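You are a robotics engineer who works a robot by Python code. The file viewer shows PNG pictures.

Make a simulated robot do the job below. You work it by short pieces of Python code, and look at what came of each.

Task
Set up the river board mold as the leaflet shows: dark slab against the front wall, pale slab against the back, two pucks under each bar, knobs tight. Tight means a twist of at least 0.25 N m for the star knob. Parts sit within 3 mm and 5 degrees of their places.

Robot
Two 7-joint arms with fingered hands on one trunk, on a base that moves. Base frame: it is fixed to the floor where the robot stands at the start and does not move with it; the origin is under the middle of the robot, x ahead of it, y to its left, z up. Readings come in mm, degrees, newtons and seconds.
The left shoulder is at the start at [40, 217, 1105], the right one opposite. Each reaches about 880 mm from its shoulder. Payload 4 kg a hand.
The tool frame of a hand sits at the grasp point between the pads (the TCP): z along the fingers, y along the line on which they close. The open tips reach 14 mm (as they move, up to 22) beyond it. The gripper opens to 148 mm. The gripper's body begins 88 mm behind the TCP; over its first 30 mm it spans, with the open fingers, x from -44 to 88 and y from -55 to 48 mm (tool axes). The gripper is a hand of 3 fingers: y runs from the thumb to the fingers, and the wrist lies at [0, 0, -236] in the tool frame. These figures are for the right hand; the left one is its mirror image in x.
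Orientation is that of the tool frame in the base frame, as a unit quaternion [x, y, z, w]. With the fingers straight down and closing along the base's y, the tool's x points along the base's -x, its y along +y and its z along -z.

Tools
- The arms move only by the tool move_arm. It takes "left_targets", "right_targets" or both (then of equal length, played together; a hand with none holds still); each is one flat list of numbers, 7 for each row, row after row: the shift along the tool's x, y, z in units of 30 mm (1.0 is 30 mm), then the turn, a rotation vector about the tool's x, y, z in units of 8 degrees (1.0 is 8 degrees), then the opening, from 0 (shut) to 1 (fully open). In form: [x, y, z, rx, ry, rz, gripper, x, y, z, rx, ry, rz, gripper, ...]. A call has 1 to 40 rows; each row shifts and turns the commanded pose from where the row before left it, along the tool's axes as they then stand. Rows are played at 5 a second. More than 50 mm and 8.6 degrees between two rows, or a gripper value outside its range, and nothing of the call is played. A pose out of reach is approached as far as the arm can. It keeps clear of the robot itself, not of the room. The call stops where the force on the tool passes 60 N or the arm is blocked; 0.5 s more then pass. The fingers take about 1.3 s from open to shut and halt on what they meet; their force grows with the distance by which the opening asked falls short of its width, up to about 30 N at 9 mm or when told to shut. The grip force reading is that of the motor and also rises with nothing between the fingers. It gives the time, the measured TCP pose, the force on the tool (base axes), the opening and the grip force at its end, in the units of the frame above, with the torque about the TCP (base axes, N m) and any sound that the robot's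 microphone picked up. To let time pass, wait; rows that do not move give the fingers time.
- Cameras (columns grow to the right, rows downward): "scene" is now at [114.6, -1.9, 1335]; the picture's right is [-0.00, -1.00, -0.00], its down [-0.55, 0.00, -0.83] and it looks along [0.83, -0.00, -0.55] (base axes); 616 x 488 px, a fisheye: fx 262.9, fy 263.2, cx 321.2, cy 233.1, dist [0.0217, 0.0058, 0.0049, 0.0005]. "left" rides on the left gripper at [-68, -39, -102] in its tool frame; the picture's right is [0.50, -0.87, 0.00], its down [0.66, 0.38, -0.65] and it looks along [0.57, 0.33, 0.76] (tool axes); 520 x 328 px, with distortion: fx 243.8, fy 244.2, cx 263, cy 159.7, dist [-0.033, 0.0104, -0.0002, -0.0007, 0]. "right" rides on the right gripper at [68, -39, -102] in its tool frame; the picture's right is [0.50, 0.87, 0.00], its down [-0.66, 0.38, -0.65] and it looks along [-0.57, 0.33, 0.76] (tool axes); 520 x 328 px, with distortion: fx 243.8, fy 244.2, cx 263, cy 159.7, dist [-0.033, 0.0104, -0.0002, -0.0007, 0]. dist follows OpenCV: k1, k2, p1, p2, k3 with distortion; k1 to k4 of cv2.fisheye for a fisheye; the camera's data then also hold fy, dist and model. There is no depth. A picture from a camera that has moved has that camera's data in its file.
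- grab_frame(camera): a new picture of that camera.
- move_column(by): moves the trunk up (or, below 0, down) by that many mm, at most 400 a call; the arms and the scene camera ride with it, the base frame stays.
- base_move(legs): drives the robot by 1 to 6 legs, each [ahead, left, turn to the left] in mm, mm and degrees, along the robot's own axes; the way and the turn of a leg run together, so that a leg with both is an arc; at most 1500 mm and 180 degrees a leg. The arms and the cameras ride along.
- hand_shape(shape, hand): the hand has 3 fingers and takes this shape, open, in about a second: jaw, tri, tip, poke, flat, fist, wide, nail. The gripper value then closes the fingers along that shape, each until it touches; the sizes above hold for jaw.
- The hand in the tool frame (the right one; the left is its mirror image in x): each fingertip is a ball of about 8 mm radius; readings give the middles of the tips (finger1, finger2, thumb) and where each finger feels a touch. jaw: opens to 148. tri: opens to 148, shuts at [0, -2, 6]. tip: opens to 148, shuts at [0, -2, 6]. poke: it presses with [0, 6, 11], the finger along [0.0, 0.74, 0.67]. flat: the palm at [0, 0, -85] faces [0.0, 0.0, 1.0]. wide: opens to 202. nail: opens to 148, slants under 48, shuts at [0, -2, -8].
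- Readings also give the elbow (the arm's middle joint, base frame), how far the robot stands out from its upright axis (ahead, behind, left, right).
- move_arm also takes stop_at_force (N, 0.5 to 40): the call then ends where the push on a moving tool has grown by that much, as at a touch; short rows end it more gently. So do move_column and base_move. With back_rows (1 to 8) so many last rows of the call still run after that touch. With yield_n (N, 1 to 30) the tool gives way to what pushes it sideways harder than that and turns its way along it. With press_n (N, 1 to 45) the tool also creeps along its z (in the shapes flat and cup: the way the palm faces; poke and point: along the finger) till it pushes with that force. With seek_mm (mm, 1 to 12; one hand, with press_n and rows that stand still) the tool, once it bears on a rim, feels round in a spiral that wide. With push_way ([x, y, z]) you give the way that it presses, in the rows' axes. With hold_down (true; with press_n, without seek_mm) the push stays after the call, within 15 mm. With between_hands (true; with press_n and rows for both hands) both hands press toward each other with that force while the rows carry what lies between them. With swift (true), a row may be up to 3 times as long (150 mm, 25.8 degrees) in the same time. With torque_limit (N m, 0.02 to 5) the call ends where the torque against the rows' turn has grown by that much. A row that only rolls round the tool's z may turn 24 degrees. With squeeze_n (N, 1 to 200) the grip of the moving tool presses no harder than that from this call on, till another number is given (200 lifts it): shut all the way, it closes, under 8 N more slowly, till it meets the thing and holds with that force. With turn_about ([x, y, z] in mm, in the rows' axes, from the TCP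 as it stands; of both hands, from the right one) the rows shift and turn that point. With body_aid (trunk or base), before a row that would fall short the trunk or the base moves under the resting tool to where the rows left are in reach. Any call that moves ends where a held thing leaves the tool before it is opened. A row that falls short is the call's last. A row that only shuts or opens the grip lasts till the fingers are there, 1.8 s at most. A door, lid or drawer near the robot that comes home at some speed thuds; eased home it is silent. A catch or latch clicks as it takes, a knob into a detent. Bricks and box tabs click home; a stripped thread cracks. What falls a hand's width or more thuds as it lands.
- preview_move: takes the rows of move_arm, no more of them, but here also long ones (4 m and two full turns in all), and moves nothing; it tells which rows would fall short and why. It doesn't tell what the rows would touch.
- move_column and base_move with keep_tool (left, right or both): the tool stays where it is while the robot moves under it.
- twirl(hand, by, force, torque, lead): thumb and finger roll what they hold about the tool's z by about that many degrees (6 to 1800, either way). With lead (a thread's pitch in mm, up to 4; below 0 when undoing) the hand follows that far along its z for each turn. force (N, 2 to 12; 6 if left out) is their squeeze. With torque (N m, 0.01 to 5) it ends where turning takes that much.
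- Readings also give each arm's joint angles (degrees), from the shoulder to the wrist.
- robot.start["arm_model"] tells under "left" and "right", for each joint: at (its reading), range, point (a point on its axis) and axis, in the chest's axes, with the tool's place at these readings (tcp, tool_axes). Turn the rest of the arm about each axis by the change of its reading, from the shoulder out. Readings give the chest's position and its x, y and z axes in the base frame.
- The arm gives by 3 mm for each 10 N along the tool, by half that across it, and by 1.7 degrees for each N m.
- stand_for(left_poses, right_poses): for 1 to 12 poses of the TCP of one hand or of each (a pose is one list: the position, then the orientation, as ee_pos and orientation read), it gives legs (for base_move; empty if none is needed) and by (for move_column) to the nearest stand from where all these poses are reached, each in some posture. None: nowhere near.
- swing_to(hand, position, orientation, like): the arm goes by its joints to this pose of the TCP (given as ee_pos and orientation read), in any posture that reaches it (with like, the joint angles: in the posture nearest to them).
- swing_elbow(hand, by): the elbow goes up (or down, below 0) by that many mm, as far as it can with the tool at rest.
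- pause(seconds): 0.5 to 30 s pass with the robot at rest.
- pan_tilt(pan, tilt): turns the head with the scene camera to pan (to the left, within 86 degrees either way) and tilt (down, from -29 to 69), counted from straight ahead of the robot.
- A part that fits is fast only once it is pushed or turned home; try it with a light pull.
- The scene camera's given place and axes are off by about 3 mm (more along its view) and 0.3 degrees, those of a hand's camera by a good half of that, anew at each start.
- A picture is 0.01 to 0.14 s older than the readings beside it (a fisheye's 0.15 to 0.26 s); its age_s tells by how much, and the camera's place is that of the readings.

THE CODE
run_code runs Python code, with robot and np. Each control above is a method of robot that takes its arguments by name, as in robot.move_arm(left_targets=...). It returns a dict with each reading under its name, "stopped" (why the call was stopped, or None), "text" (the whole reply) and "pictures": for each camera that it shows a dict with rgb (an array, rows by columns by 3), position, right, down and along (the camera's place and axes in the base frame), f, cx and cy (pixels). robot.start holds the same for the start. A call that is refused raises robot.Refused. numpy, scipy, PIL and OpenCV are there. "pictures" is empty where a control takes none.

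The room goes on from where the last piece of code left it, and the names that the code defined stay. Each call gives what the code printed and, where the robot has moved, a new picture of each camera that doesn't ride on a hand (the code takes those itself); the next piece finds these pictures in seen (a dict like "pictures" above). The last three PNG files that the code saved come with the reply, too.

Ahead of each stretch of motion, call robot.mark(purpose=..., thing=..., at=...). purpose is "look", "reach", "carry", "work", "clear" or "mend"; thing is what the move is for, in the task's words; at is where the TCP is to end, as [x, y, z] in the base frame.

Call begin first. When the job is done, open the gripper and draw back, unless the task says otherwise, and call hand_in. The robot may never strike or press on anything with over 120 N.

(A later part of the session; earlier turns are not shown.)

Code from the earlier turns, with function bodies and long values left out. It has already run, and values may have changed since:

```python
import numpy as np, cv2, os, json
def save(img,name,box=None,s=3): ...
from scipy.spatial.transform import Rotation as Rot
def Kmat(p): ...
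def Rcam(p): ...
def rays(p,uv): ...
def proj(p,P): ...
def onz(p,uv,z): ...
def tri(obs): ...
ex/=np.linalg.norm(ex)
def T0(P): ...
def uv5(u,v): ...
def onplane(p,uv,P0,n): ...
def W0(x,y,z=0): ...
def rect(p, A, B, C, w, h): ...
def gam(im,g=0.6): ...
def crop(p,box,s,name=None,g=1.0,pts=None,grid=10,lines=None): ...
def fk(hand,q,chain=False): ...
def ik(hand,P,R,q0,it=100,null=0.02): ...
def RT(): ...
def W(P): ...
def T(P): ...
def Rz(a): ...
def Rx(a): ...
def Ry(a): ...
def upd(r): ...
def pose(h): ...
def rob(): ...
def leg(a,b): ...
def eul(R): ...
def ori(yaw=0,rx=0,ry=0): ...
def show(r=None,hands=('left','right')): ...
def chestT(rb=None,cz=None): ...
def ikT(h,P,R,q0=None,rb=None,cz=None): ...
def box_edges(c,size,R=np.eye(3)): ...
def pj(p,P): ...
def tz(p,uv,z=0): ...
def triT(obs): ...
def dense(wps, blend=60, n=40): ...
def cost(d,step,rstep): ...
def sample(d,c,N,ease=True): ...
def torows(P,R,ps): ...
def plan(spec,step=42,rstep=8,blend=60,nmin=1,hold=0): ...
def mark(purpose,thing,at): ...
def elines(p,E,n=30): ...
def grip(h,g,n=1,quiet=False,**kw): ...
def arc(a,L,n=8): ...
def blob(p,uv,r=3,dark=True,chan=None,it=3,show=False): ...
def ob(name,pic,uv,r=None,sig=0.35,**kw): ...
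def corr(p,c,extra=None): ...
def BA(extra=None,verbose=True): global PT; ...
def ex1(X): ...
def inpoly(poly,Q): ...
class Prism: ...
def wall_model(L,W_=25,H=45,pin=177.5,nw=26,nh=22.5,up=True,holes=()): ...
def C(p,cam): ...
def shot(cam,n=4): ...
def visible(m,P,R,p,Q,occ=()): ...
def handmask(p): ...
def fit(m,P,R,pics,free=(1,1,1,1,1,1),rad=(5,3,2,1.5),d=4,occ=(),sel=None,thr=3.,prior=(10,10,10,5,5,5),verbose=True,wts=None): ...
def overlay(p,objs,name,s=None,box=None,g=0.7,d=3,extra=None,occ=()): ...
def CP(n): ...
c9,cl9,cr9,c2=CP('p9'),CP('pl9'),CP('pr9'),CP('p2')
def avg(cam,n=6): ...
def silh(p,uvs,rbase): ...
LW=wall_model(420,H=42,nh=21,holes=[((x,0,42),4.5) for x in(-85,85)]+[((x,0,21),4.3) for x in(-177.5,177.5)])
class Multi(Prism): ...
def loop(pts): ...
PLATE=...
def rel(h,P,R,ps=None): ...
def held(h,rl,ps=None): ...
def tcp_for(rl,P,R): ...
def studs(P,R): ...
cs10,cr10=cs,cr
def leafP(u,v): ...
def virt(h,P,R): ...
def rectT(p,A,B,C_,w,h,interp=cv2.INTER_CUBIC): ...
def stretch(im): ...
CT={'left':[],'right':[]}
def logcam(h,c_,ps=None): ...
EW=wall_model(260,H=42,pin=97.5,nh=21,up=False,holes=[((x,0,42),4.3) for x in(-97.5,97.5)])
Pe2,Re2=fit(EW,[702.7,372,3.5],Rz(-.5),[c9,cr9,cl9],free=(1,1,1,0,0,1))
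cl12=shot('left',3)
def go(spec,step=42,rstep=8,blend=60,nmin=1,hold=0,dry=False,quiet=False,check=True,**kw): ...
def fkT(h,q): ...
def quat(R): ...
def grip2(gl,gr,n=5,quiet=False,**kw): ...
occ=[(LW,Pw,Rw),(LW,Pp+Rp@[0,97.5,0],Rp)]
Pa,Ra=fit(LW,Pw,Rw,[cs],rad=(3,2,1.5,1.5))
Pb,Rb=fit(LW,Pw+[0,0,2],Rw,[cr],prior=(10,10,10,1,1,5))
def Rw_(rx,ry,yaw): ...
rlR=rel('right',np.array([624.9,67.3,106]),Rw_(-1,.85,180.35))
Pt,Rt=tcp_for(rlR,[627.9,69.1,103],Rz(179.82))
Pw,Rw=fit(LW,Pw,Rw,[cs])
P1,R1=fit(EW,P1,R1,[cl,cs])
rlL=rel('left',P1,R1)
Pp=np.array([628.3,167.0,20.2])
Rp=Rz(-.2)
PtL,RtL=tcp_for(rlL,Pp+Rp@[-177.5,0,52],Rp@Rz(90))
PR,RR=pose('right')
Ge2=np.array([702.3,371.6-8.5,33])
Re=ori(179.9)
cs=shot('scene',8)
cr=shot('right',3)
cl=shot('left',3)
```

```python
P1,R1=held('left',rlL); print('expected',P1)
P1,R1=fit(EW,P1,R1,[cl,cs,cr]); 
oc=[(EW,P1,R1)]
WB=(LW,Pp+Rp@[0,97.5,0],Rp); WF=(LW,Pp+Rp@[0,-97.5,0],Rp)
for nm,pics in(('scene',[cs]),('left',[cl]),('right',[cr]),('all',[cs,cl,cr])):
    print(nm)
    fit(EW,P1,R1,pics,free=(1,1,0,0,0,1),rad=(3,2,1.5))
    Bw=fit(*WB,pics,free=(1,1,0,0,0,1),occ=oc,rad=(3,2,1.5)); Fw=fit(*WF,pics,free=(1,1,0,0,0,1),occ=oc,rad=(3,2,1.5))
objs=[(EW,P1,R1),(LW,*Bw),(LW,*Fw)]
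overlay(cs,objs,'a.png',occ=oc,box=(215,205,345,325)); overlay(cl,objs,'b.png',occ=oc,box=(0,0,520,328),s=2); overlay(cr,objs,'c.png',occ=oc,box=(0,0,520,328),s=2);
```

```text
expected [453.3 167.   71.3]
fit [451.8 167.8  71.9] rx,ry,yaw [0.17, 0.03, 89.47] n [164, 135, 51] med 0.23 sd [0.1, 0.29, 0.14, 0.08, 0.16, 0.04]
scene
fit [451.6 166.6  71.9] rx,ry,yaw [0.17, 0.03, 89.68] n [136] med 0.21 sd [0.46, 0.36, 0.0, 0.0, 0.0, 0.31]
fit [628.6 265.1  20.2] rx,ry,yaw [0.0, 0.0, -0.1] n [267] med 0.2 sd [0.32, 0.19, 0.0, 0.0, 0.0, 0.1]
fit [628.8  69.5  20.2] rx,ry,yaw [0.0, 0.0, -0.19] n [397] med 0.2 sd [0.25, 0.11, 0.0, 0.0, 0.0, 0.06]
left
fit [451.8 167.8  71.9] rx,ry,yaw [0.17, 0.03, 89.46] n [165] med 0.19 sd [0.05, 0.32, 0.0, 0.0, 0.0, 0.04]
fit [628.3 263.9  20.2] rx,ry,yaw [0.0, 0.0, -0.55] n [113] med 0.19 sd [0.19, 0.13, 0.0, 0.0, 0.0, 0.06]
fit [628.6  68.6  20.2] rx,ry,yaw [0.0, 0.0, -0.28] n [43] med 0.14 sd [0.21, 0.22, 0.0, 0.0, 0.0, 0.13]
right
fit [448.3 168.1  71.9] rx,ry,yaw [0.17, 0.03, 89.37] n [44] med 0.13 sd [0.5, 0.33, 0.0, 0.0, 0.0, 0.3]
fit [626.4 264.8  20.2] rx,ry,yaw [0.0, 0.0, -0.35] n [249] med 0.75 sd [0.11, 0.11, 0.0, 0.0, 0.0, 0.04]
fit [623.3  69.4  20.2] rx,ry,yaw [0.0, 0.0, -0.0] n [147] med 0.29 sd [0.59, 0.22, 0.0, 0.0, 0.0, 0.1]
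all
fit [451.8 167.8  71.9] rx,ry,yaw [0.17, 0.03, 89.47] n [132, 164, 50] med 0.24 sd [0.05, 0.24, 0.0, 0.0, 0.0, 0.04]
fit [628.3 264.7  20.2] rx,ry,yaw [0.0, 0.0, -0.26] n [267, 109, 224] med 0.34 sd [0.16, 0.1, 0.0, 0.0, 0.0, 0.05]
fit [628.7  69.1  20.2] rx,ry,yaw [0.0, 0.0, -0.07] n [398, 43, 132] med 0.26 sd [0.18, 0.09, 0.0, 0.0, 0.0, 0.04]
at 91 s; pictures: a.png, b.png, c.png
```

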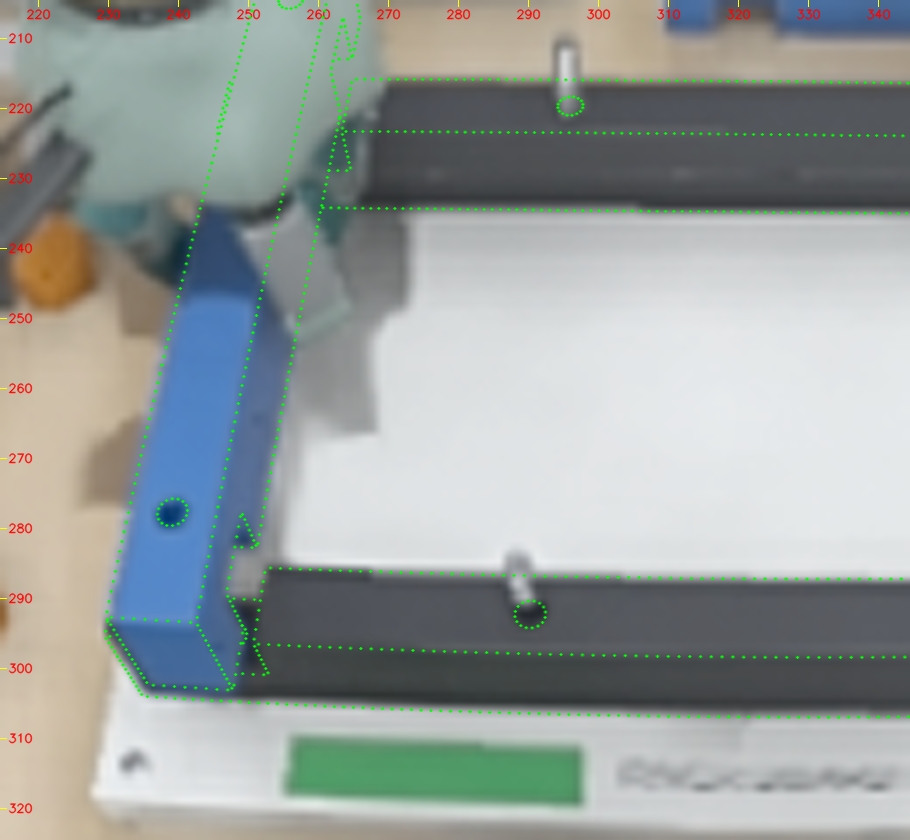

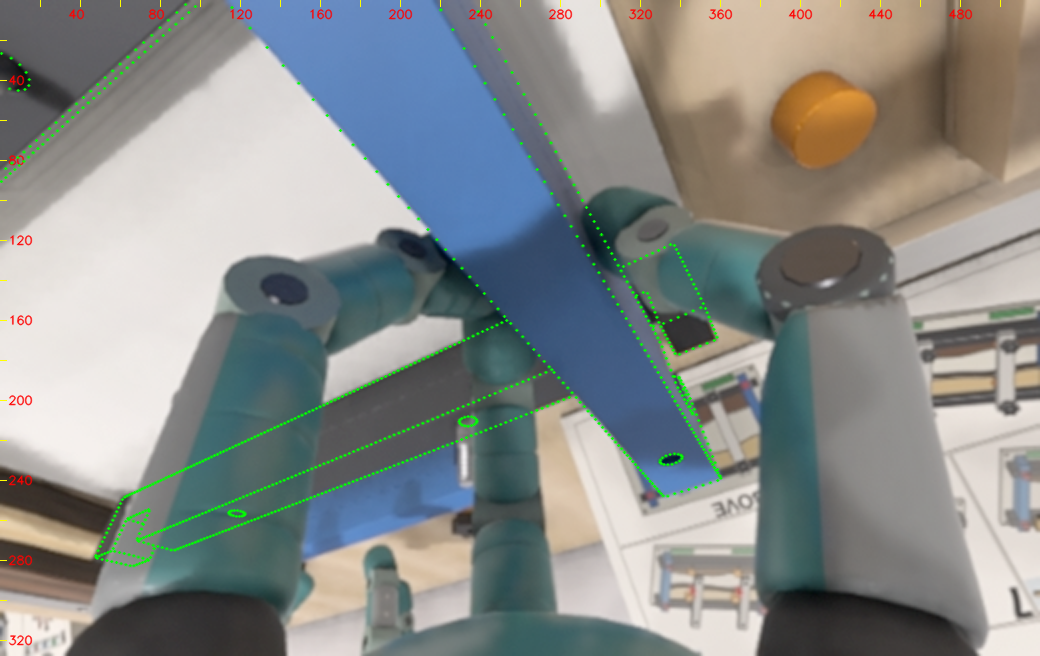

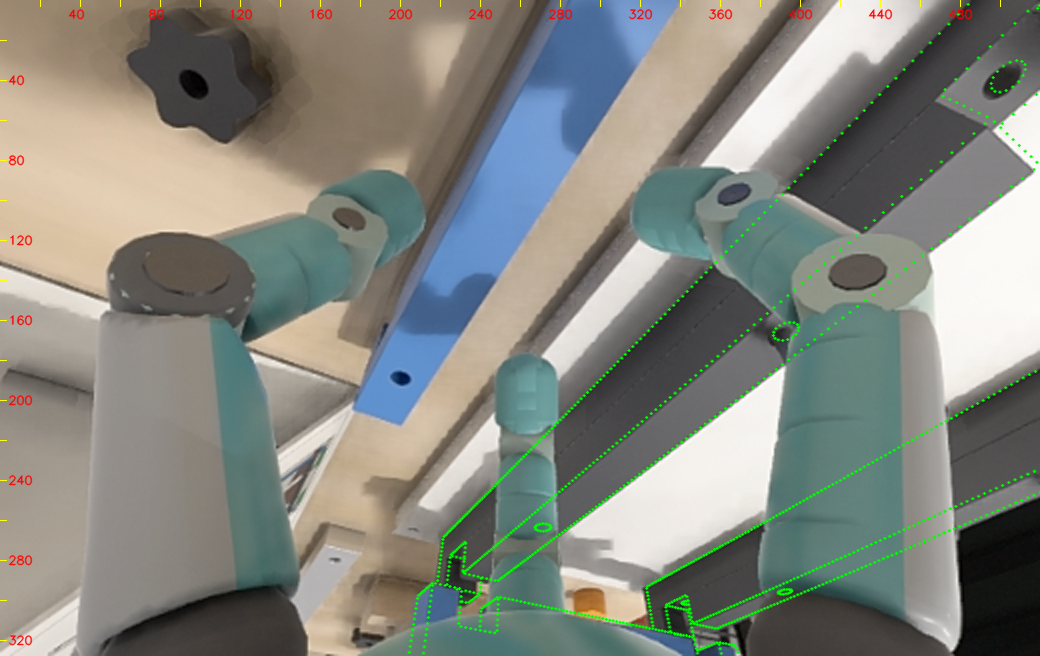

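```python
P2,R2=fit(EW,Pe2,Re2,[cr],free=(1,1,1,0,0,1)); P2,R2=fit(EW,Pe2,Re2,[cr,cs],free=(1,1,1,0,0,1))
cs14,cl14,cr14=cs,cl,cr
rlL=rel('left',np.array([451.7,167.2,71.9]),Rw_(.17,0,89.55))
Pt,Rt=tcp_for(rlL,[451.05,167.7,68],Rz(90.08))
Ge2=np.array([P2[0],P2[1]-8,33])
mark('carry','left end wall',Pt+[0,0,-48])
r=go({'left':[(Pt,Rt,None,.6),(Pt+[0,0,-50.5],Rt)],'right':[(Ge2,Re,.42)]},step=4.5,blend=0,stop_at_force=5)
cs=shot('scene',4); cl=shot('left',2); logcam('left',cl)
P1,R1=held('left',rlL); print('expected',P1)
P1,R1=fit(EW,P1,R1,[cs,cl])
overlay(cs,[(EW,P1,R1)],'a.png',box=(215,205,345,325)); crop(cl,(0,0,520,328),2,'b.png',.7,grid=20);
```

```text
fit [697.5 372.2   1.7] rx,ry,yaw [0.0, 0.0, -0.29] n [182] med 0.15 sd [0.69, 0.13, 0.53, 0.0, 0.0, 0.04]
fit [701.8 372.2   1.6] rx,ry,yaw [0.0, 0.0, -0.3] n [161, 239] med 0.16 sd [0.25, 0.06, 0.2, 0.0, 0.0, 0.05]
stopped: stopped in row 12 (left hand): the force on the tool changed by as much as was asked; the commanded pose now lies on the row's line, as far along as the tool got t 94.0
  > left_touch [None, None, [-0.3, -20.3, 5.0]]
  > left joints allow a turn about the tool's z of [330.0, -50.0]
  > right joints allow a turn about the tool's z of [170.0, -180.0]
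  > stopped in row 12 (left hand) the force on the tool changed by as much as was asked; the commanded pose now lies on the row's line, as far along as the tool got
left T [458.9 167.5  67.9] rx,ry,yaw [  7.6   2.1 -89. ] F [ 1.  -2.9 -1.5] M [0.04, 0.01, 0.02] open 31.3 grip 29.5
   q [82.5, 36.6, -84.9, 121.8, -142.0, 116.9, 136.0] elbow [194.3  76.1 289.4] tips [[-5.4, 11.5, 0.4], [3.8, 10.6, -1.3], [-0.1, -23.8, 4.7]]
right T [703.1 364.8  49.1] rx,ry,yaw [  -0.1   -0.  -180. ] F [-0.2 -0.3  0.2] M [-0.02, 0.02, -0.02] open 60.7 grip 0.1
   q [91.4, 10.6, -103.2, 52.1, -110.4, 96.6, 11.3] elbow [859.8 129.7 330.6] tips [[34.2, 18.3, 5.4], [-34.1, 19.0, 6.3], [0.0, -39.0, 6.2]]
expected [449.9 168.1  36.1]
fit [450.9 169.4  36.5] rx,ry,yaw [4.55, 0.23, 89.58] n [128, 156] med 0.18 sd [0.13, 0.31, 0.15, 0.1, 0.2, 0.05]
at 94 s; pictures: scene, a.png, b.png
```

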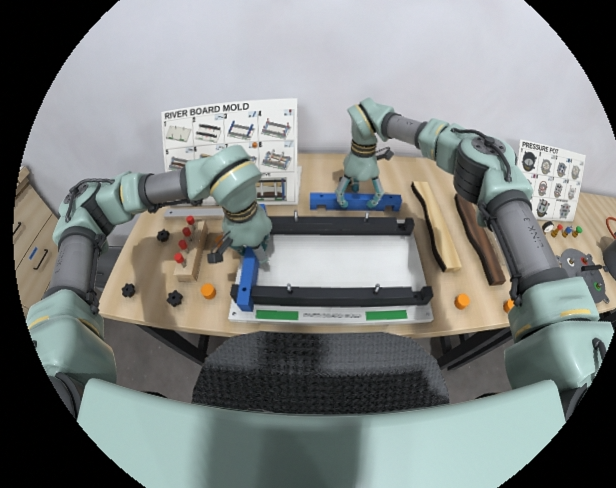

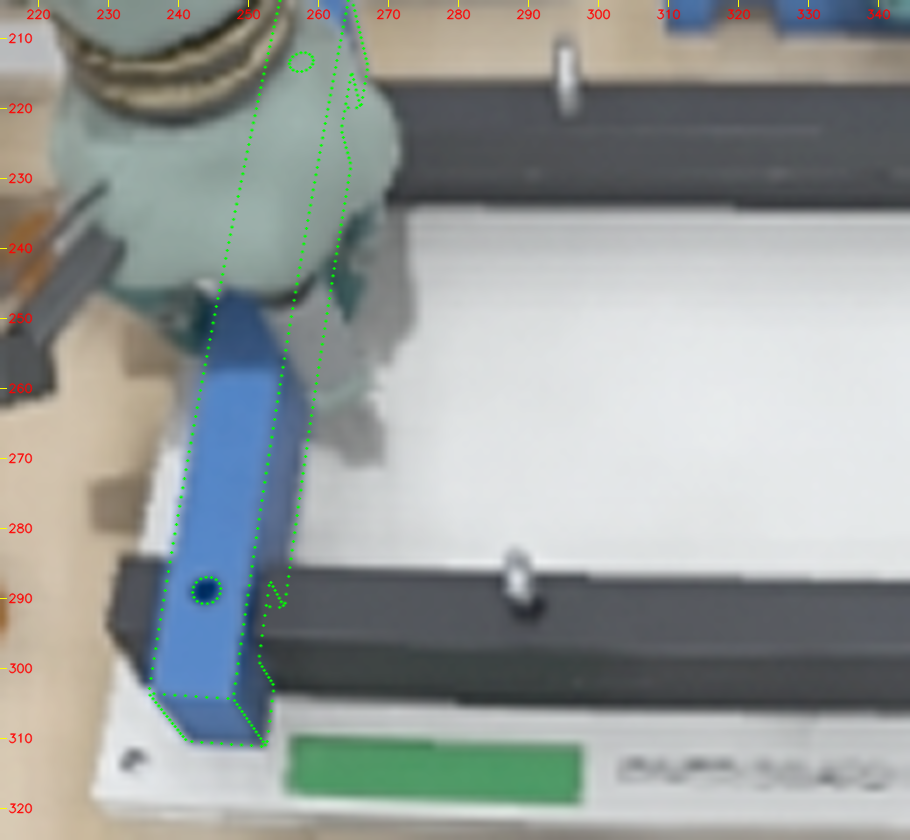

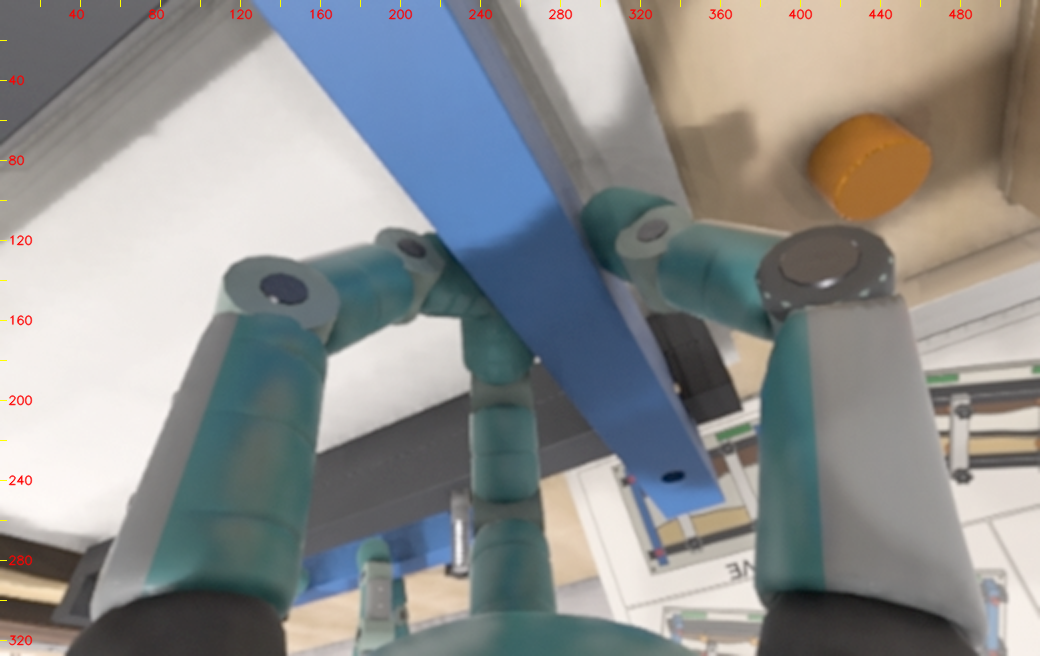

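```python
oc=[(EW,P1,R1)]
for nm,pics in(('scene',[cs]),('left',[cl])):
    print(nm)
    a=fit(EW,P1,R1,pics,free=(1,1,0,0,0,1),rad=(3,2,1.5))
    Bw=fit(*WB,pics,free=(1,1,0,0,0,1),occ=oc,rad=(3,2,1.5)); Fw=fit(*WF,pics,free=(1,1,0,0,0,1),occ=oc,rad=(3,2,1.5))
overlay(cl,[(EW,*a),(LW,*Bw)],'a.png',occ=oc,box=(270,130,400,270),s=7,g=.45)
crop(cl,(270,130,400,270),7,'b.png',.45)
q3=CP('pl3'); print('notch in black',tz(q3,[(275.5,148),(260,108),(287,139),(274,104.5),(318.5,129.5),(306,91.5)],[45,45,24,24,24,24]))
q2=CP('pl2'); print('notch in blue',T(onplane(q2,[(312.5,124),(332.7,118.7),(315.5,132.7),(335.7,127.3),(199,154),(196,163.5)],W([76.6,0,0]),ex)))
```

```text
scene
fit [450.4 169.2  36.5] rx,ry,yaw [4.55, 0.25, 89.85] n [127] med 0.18 sd [0.33, 0.4, 0.0, 0.0, 0.0, 0.21]
fit [628.2 265.4  20.2] rx,ry,yaw [0.0, 0.0, -0.08] n [279] med 0.21 sd [0.34, 0.2, 0.0, 0.0, 0.0, 0.11]
fit [628.3  69.5  20.2] rx,ry,yaw [0.0, 0.0, -0.61] n [387] med 0.2 sd [0.25, 0.11, 0.0, 0.0, 0.0, 0.05]
left
fit [450.9 169.7  36.5] rx,ry,yaw [4.55, 0.23, 89.59] n [155] med 0.18 sd [0.05, 0.42, 0.0, 0.0, 0.0, 0.04]
fit [629.2 264.6  20.2] rx,ry,yaw [0.0, 0.0, -0.75] n [151] med 0.4 sd [0.12, 0.18, 0.0, 0.0, 0.0, 0.08]
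fit [627.9  68.1  20.2] rx,ry,yaw [0.0, 0.0, -0.69] n [28] med 0.26 sd [16.67, 0.54, 0.0, 0.0, 0.0, 0.22]
notch in black [[103.5 628.4  45. ]
 [129.6 627.8  45. ]
 [104.1 628.1  24. ]
 [129.1 627.5  24. ]
 [103.  605.2  24. ]
 [128.3 604.   24. ]]
notch in blue [[ 76.6 246.    3.8]
 [ 76.6 219.2   4. ]
 [ 76.6 245.4  24.3]
 [ 76.6 219.8  23.9]
 [ 76.6 415.1   2.8]
 [ 76.6 415.3  23.7]]
at 94 s; pictures: a.png, b.png
```

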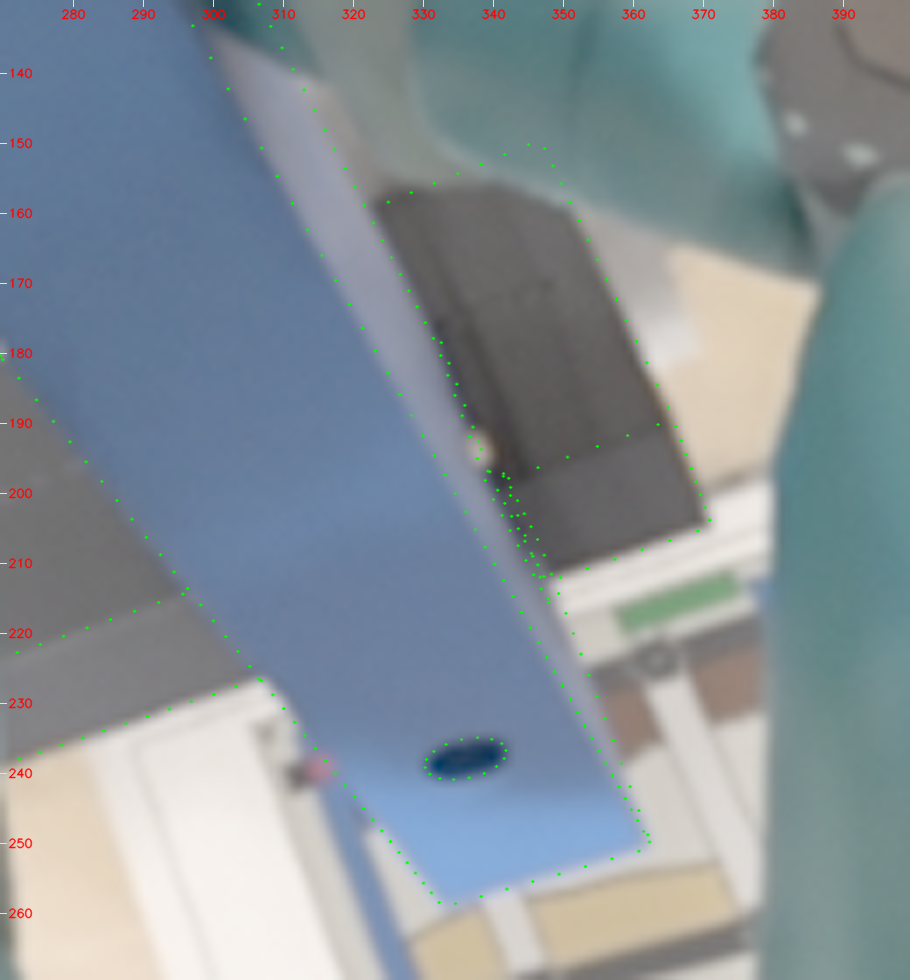

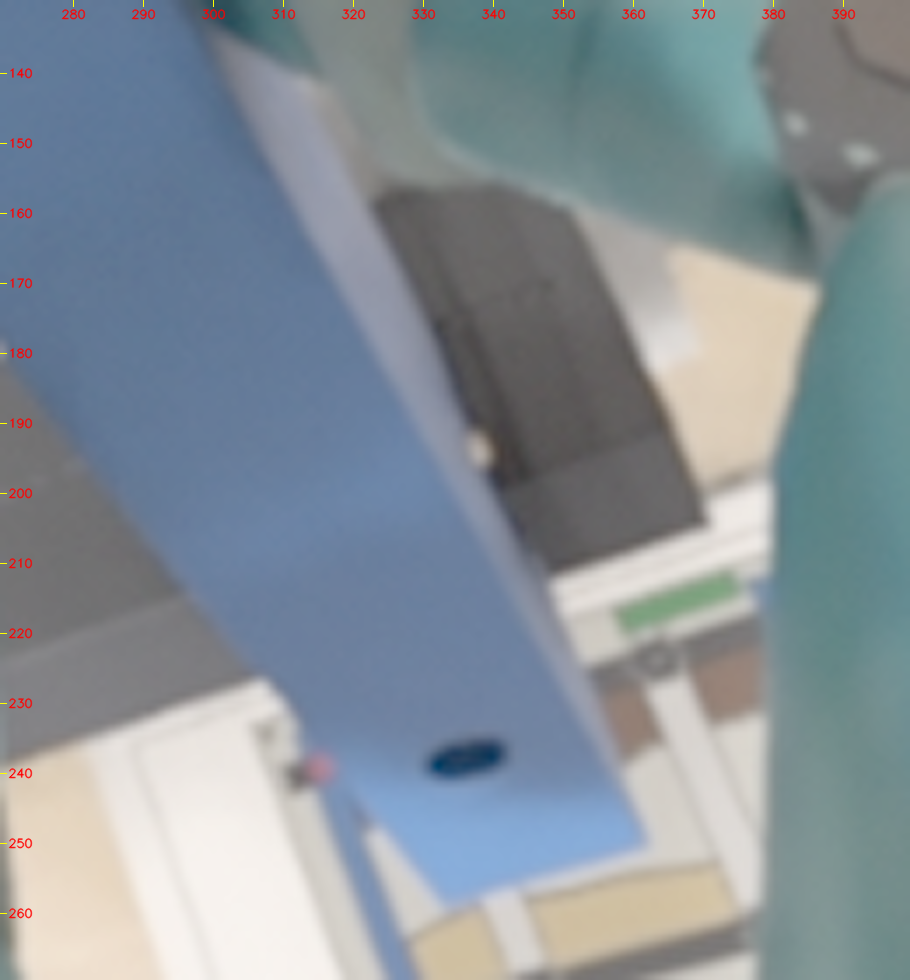

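```python
def about(h,N,Rr_,d=(0,0,0)):
    P,R=pose(h); N=np.array(N,float); return N+Rr_@(P-N)+d,Rr_@R
rlL=rel('left',P1,R1)
Pt,Rt=about('left',[450.3,71.2,41],Rx(-3),[0,-.5,0])
mark('mend','left end wall, far notch',Pt)
r=go({'left':[(Pt,Rt)]},step=1,rstep=.6,stop_at_force=6)
cs=shot('scene',4); cl=shot('left',2); logcam('left',cl)
P1,R1=held('left',rlL); print('expected',P1,Rot.from_matrix(R1).as_euler('zxy',degrees=True))
P1,R1=fit(EW,P1,R1,[cs,cl],rad=(7,5,3,2,1.5))
overlay(cs,[(EW,P1,R1)],'a.png',box=(215,205,345,325)); overlay(cl,[(EW,P1,R1)],'b.png',box=(0,0,520,328),s=2);
```

```text
stopped: stopped in row 5 (left hand): the force on the tool changed by as much as was asked; the commanded pose now lies on the row's line, as far along as the tool got t 95.5
  > left_touch [None, None, [0.4, -19.3, 5.2]]
  > left joints allow a turn about the tool's z of [330.0, -60.0]
  > stopped in row 5 (left hand) the force on the tool changed by as much as was asked; the commanded pose now lies on the row's line, as far along as the tool got
left T [458.6 167.6  68. ] rx,ry,yaw [  6.1   2.3 -88.8] F [ 0.5 -2.3 -1.8] M [0.11, -0.02, 0.01] open 31.1 grip 29.8
   q [82.7, 36.3, -84.8, 120.5, -140.8, 117.2, 134.9] elbow [198.7  75.8 288.5] tips [[-5.4, 11.5, 0.4], [3.8, 10.6, -1.3], [-0.1, -23.8, 4.7]]
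expected [450.5 168.8  36.6] [89.8  3.1  0.4]
fit [450.1 169.9  36.6] rx,ry,yaw [4.76, 0.43, 89.63] n [128, 156] med 0.17 sd [0.12, 0.35, 0.15, 0.1, 0.18, 0.04]
at 95 s; pictures: scene, a.png, b.png
```

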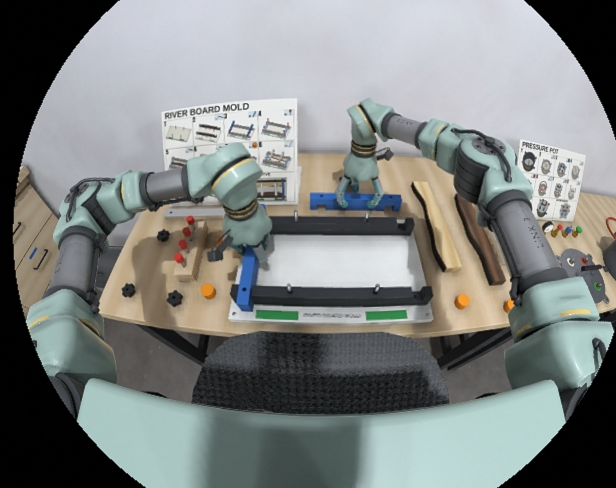

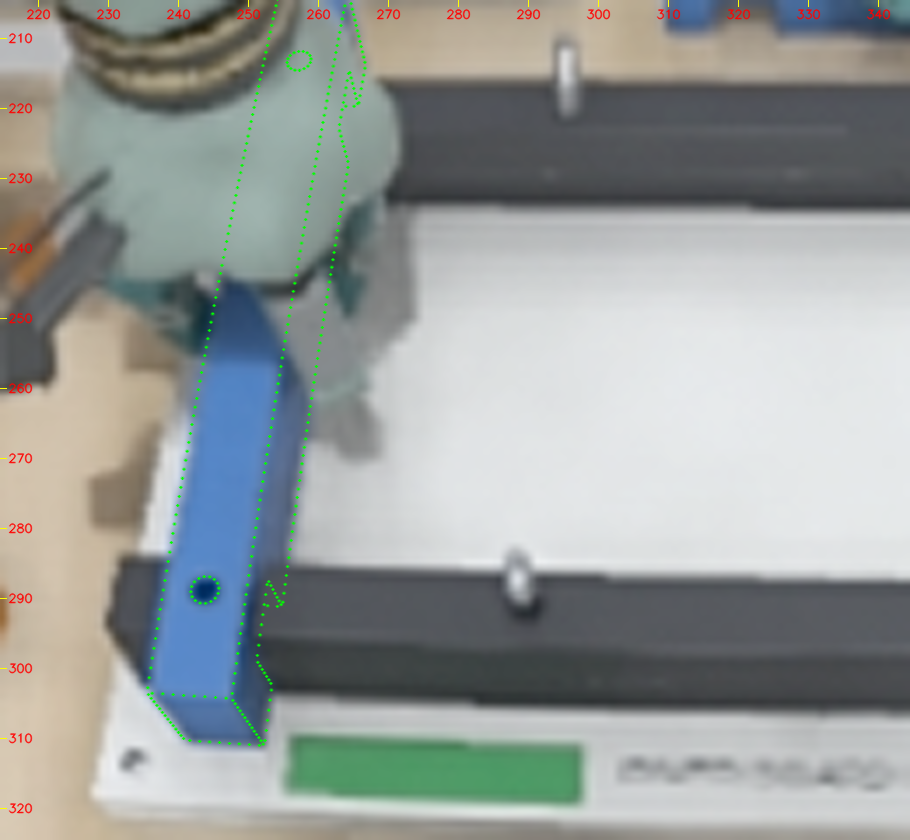

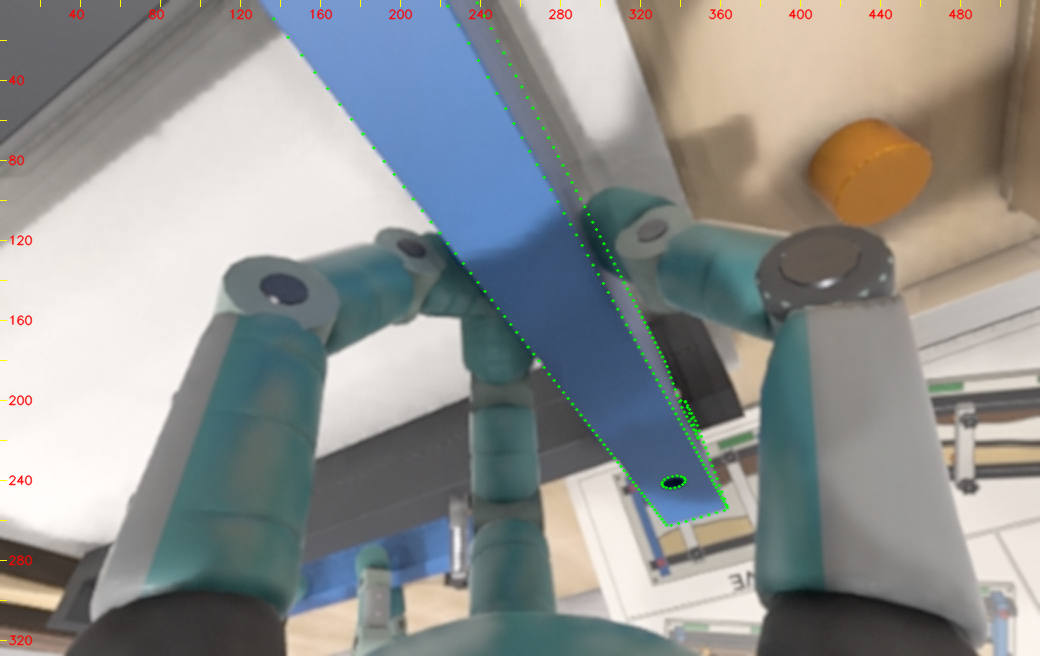

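```python
rlL=rel('left',P1,R1)
Pa,Ra=about('left',[450.3,71.2,41],Rx(-.4),[0,-2.2,0]); Pt,Rt=about('left',[450.3,71.2,41],Rx(-1.6),[0,-3.2,0])
mark('mend','left end wall, far notch',Pt)
r=go({'left':[(Pa,Ra),(Pt,Rt)]},step=.8,rstep=.5,blend=0,stop_at_force=8)
cs=shot('scene',4); cl=shot('left',2); logcam('left',cl)
P1,R1=held('left',rlL); print('expected',P1,Rot.from_matrix(R1).as_euler('zxy',degrees=True))
P1,R1=fit(EW,P1,R1,[cs,cl],rad=(7,5,3,2,1.5))
Bw=fit(*WB,[cs],free=(1,1,0,0,0,1),occ=oc,rad=(3,2,1.5)); Fw=fit(*WF,[cs],free=(1,1,0,0,0,1),occ=oc,rad=(3,2,1.5))
overlay(cs,[(EW,P1,R1)],'a.png',box=(215,205,345,325)); overlay(cl,[(EW,P1,R1)],'b.png',box=(0,0,520,328),s=2);
```

```text
stopped: None t 97.2
  > left_touch [None, None, [-1.1, -18.2, 4.6]]
  > left joints allow a turn about the tool's z of [330.0, -60.0]
left T [457.6 165.6  65.5] rx,ry,yaw [  4.4   2.2 -89. ] F [ 0.   0.6 -2.1] M [0.01, -0.06, 0.01] open 31.0 grip 29.9
   q [82.3, 36.2, -84.6, 119.4, -139.4, 117.3, 133.9] elbow [198.1  79.4 289.1] tips [[-5.4, 11.5, 0.4], [3.8, 10.6, -1.3], [-0.1, -23.8, 4.7]]
expected [449.1 167.   34.1] [89.5  3.1  0.3]
fit [450.  166.1  33.9] rx,ry,yaw [1.23, 0.34, 89.83] n [125, 137] med 0.18 sd [0.13, 0.36, 0.17, 0.1, 0.21, 0.05]
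fit [628.1 265.   20.2] rx,ry,yaw [0.0, 0.0, 0.38] n [269] med 0.22 sd [0.35, 0.24, 0.0, 0.0, 0.0, 0.12]
fit [627.4  68.5  20.2] rx,ry,yaw [0.0, 0.0, -0.07] n [386] med 0.17 sd [0.25, 0.1, 0.0, 0.0, 0.0, 0.06]
at 97 s; pictures: scene, a.png, b.png
```

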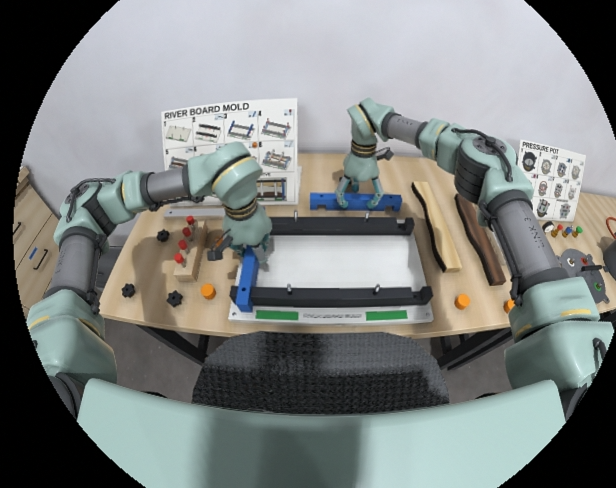

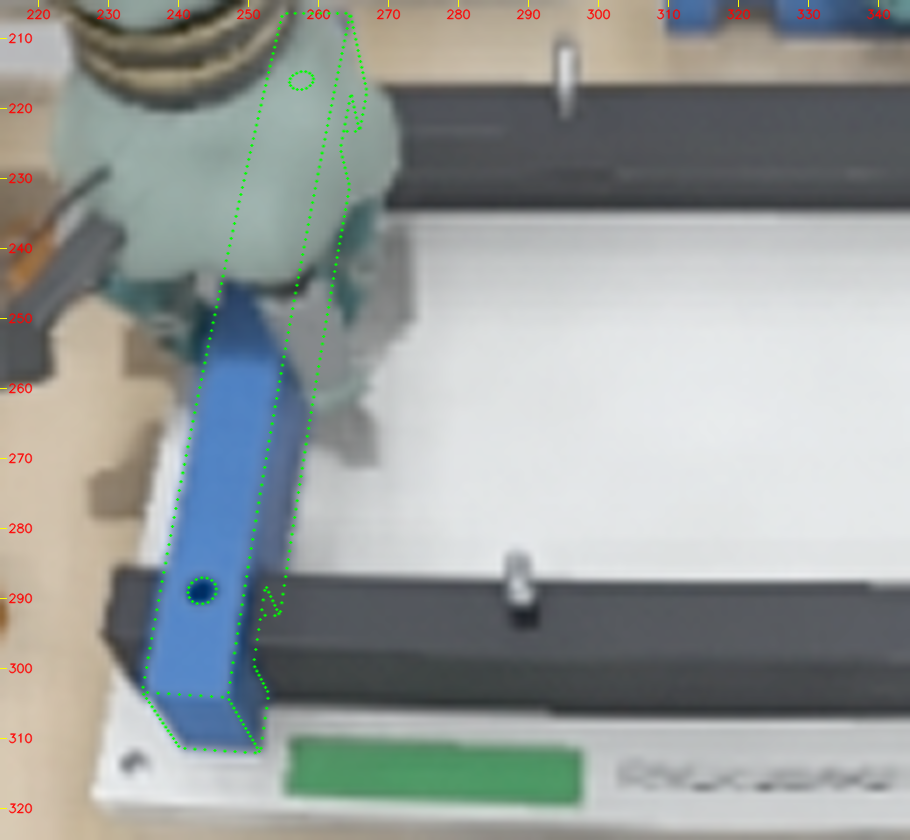

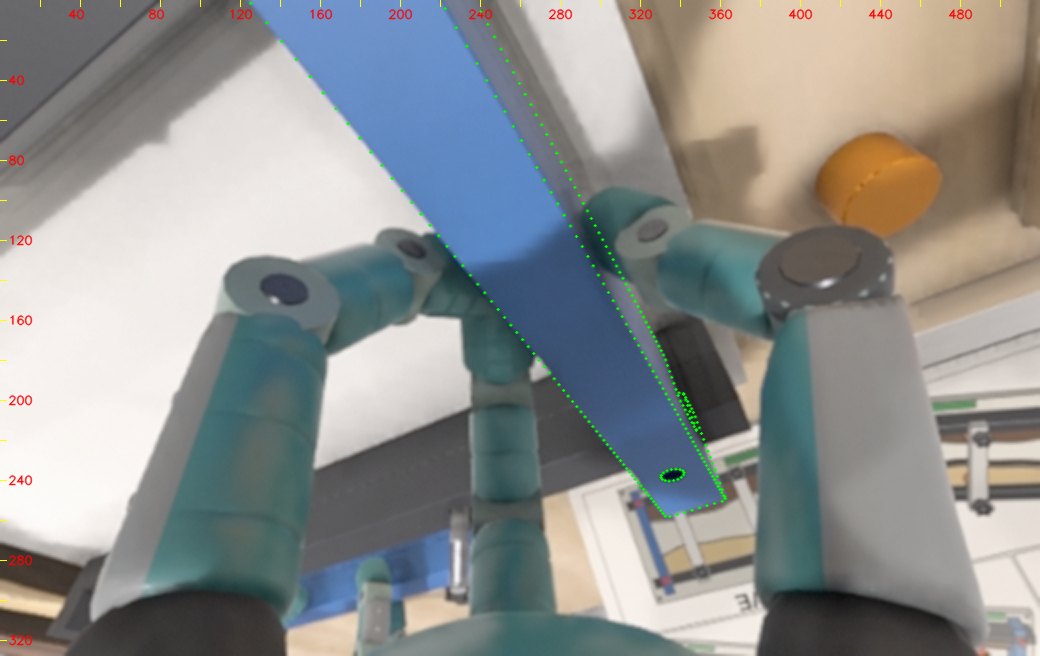

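```python
rlL=rel('left',P1,R1)
Pt,Rt=tcp_for(rlL,[450.4,166.9,30],Rz(89.85))
mark('carry','left end wall',Pt+[0,0,-10])
r=go({'left':[(Pt,Rt),(Pt+[0,0,-12.5],Rt)],'right':[(Ge2,Re,.42)]},step=3,rstep=1,blend=0,stop_at_force=8)
cs=shot('scene',4); cl=shot('left',2); logcam('left',cl); cr=shot('right',2); logcam('right',cr)
P1,R1=held('left',rlL); print('expected',P1)
P1,R1=fit(EW,P1,R1,[cs,cl])
P2,R2=fit(EW,P2,R2,[cs,cr],free=(1,1,1,0,0,1)); print(rel('right',P2,R2)[0])
overlay(cs,[(EW,P1,R1)],'a.png',box=(215,205,345,325)); overlay(cl,[(EW,P1,R1)],'b.png',box=(0,0,520,328),s=2); overlay(cr,[(EW,P2,R2)],'c.png',box=(0,0,520,328),s=2);
```

```text
stopped: None t 99.1
  > left_touch [None, None, [0.8, -18.6, 4.4]]
  > left joints allow a turn about the tool's z of [330.0, -60.0]
  > right joints allow a turn about the tool's z of [180.0, -180.0]
left T [457.8 167.5  50.9] rx,ry,yaw [  2.9   2.  -89.1] F [ 0.6 -0.5  5.5] M [0.05, -0.01, 0.02] open 31.1 grip 29.6
   q [80.7, 36.0, -84.9, 117.5, -139.1, 116.2, 132.9] elbow [196.4  75.5 279. ] tips [[-5.4, 11.5, 0.4], [3.8, 10.6, -1.3], [-0.1, -23.8, 4.7]]
right T [703.5 364.7  30.8] rx,ry,yaw [  -0.1   -0.  -180. ] F [-1.1 -0.3 -0.9] M [-0.0, 0.02, 0.01] open 60.7 grip 0.2
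   q [89.6, 10.4, -103.2, 51.4, -110.7, 94.9, 11.7] elbow [857.9 130.9 317.4] tips [[34.2, 18.3, 5.4], [-34.1, 19.0, 6.3], [0.0, -39.0, 6.2]]
expected [450.2 167.2  19.2]
fit [451.3 166.1  21.7] rx,ry,yaw [0.51, 0.03, 89.78] n [118, 141] med 0.16 sd [0.11, 0.29, 0.17, 0.09, 0.18, 0.05]
fit [701.7 372.3   2.5] rx,ry,yaw [0.0, 0.0, -0.27] n [198, 186] med 0.19 sd [0.28, 0.07, 0.16, 0.0, 0.0, 0.03]
[-1.9 -7.7 28.3]
at 99 s; pictures: scene, a.png, b.png, c.png
```

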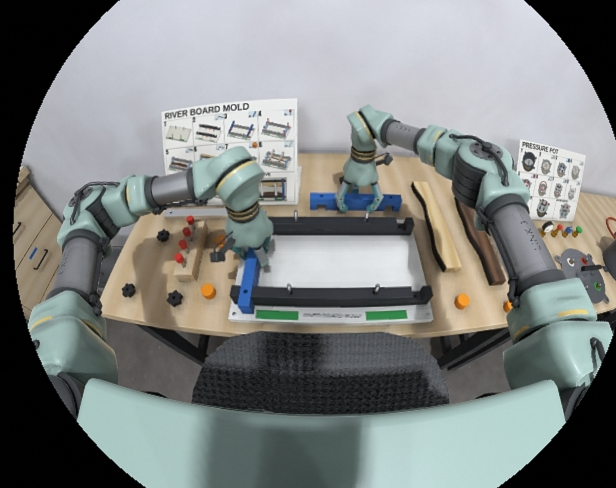

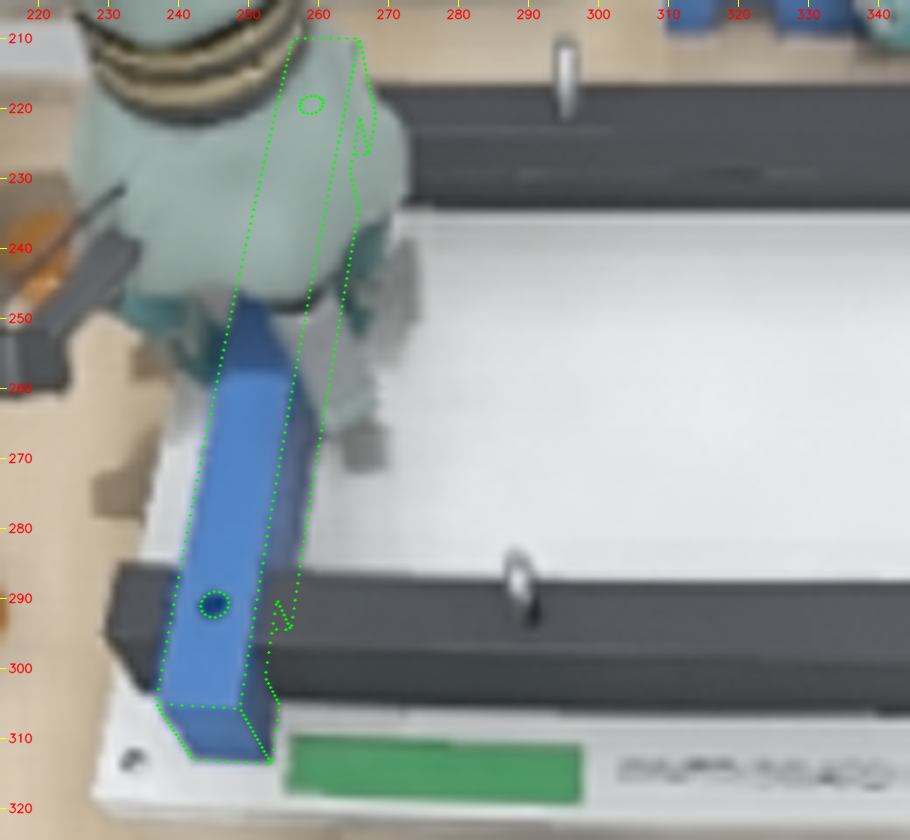

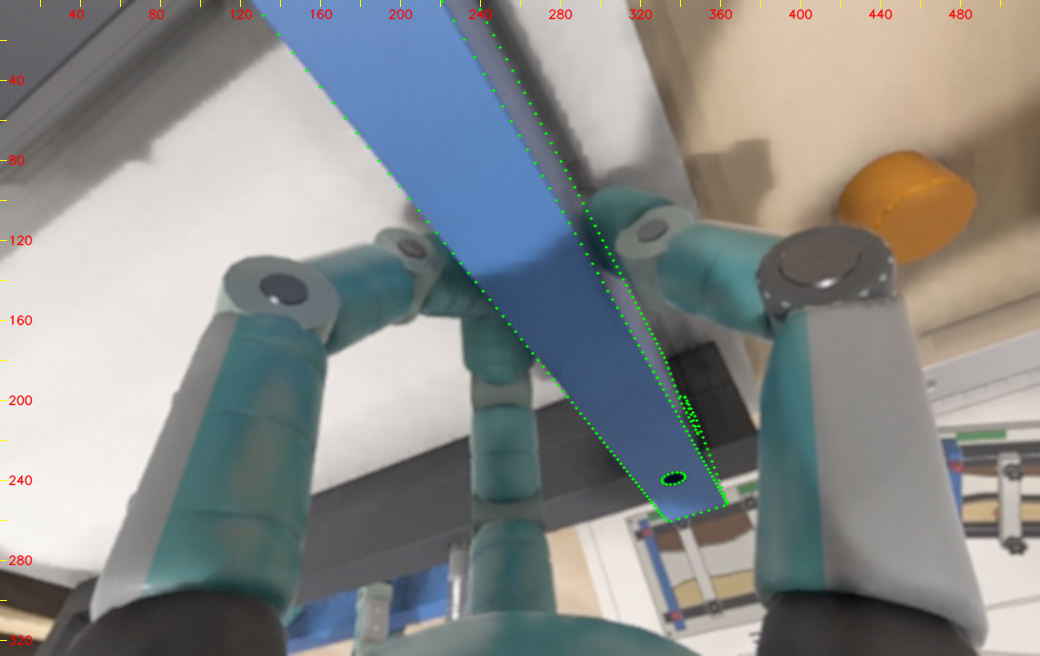

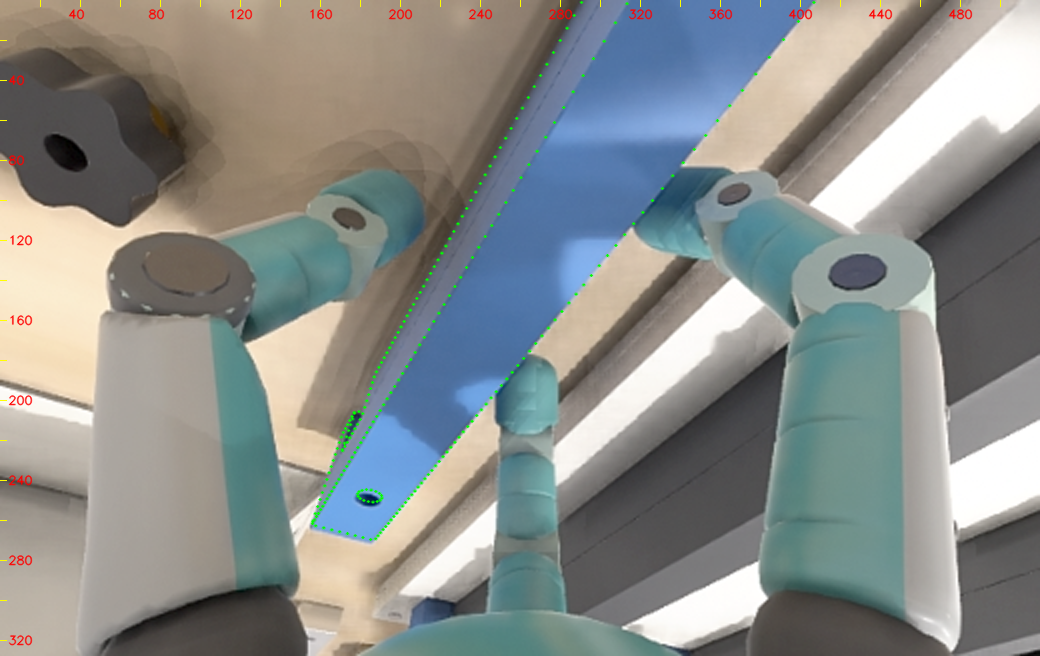

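```python
c8=CP('p8'); cl8=CP('pl8')
crop(cs10,(160,205,235,310),9,'a.png',.8)
crop(c2,(390,240,475,305),11,'b.png',.8)
crop(cl12,(30,0,260,80),5,'c.png',.8)
```

```text
at 99 s; pictures: a.png, b.png, c.png
```

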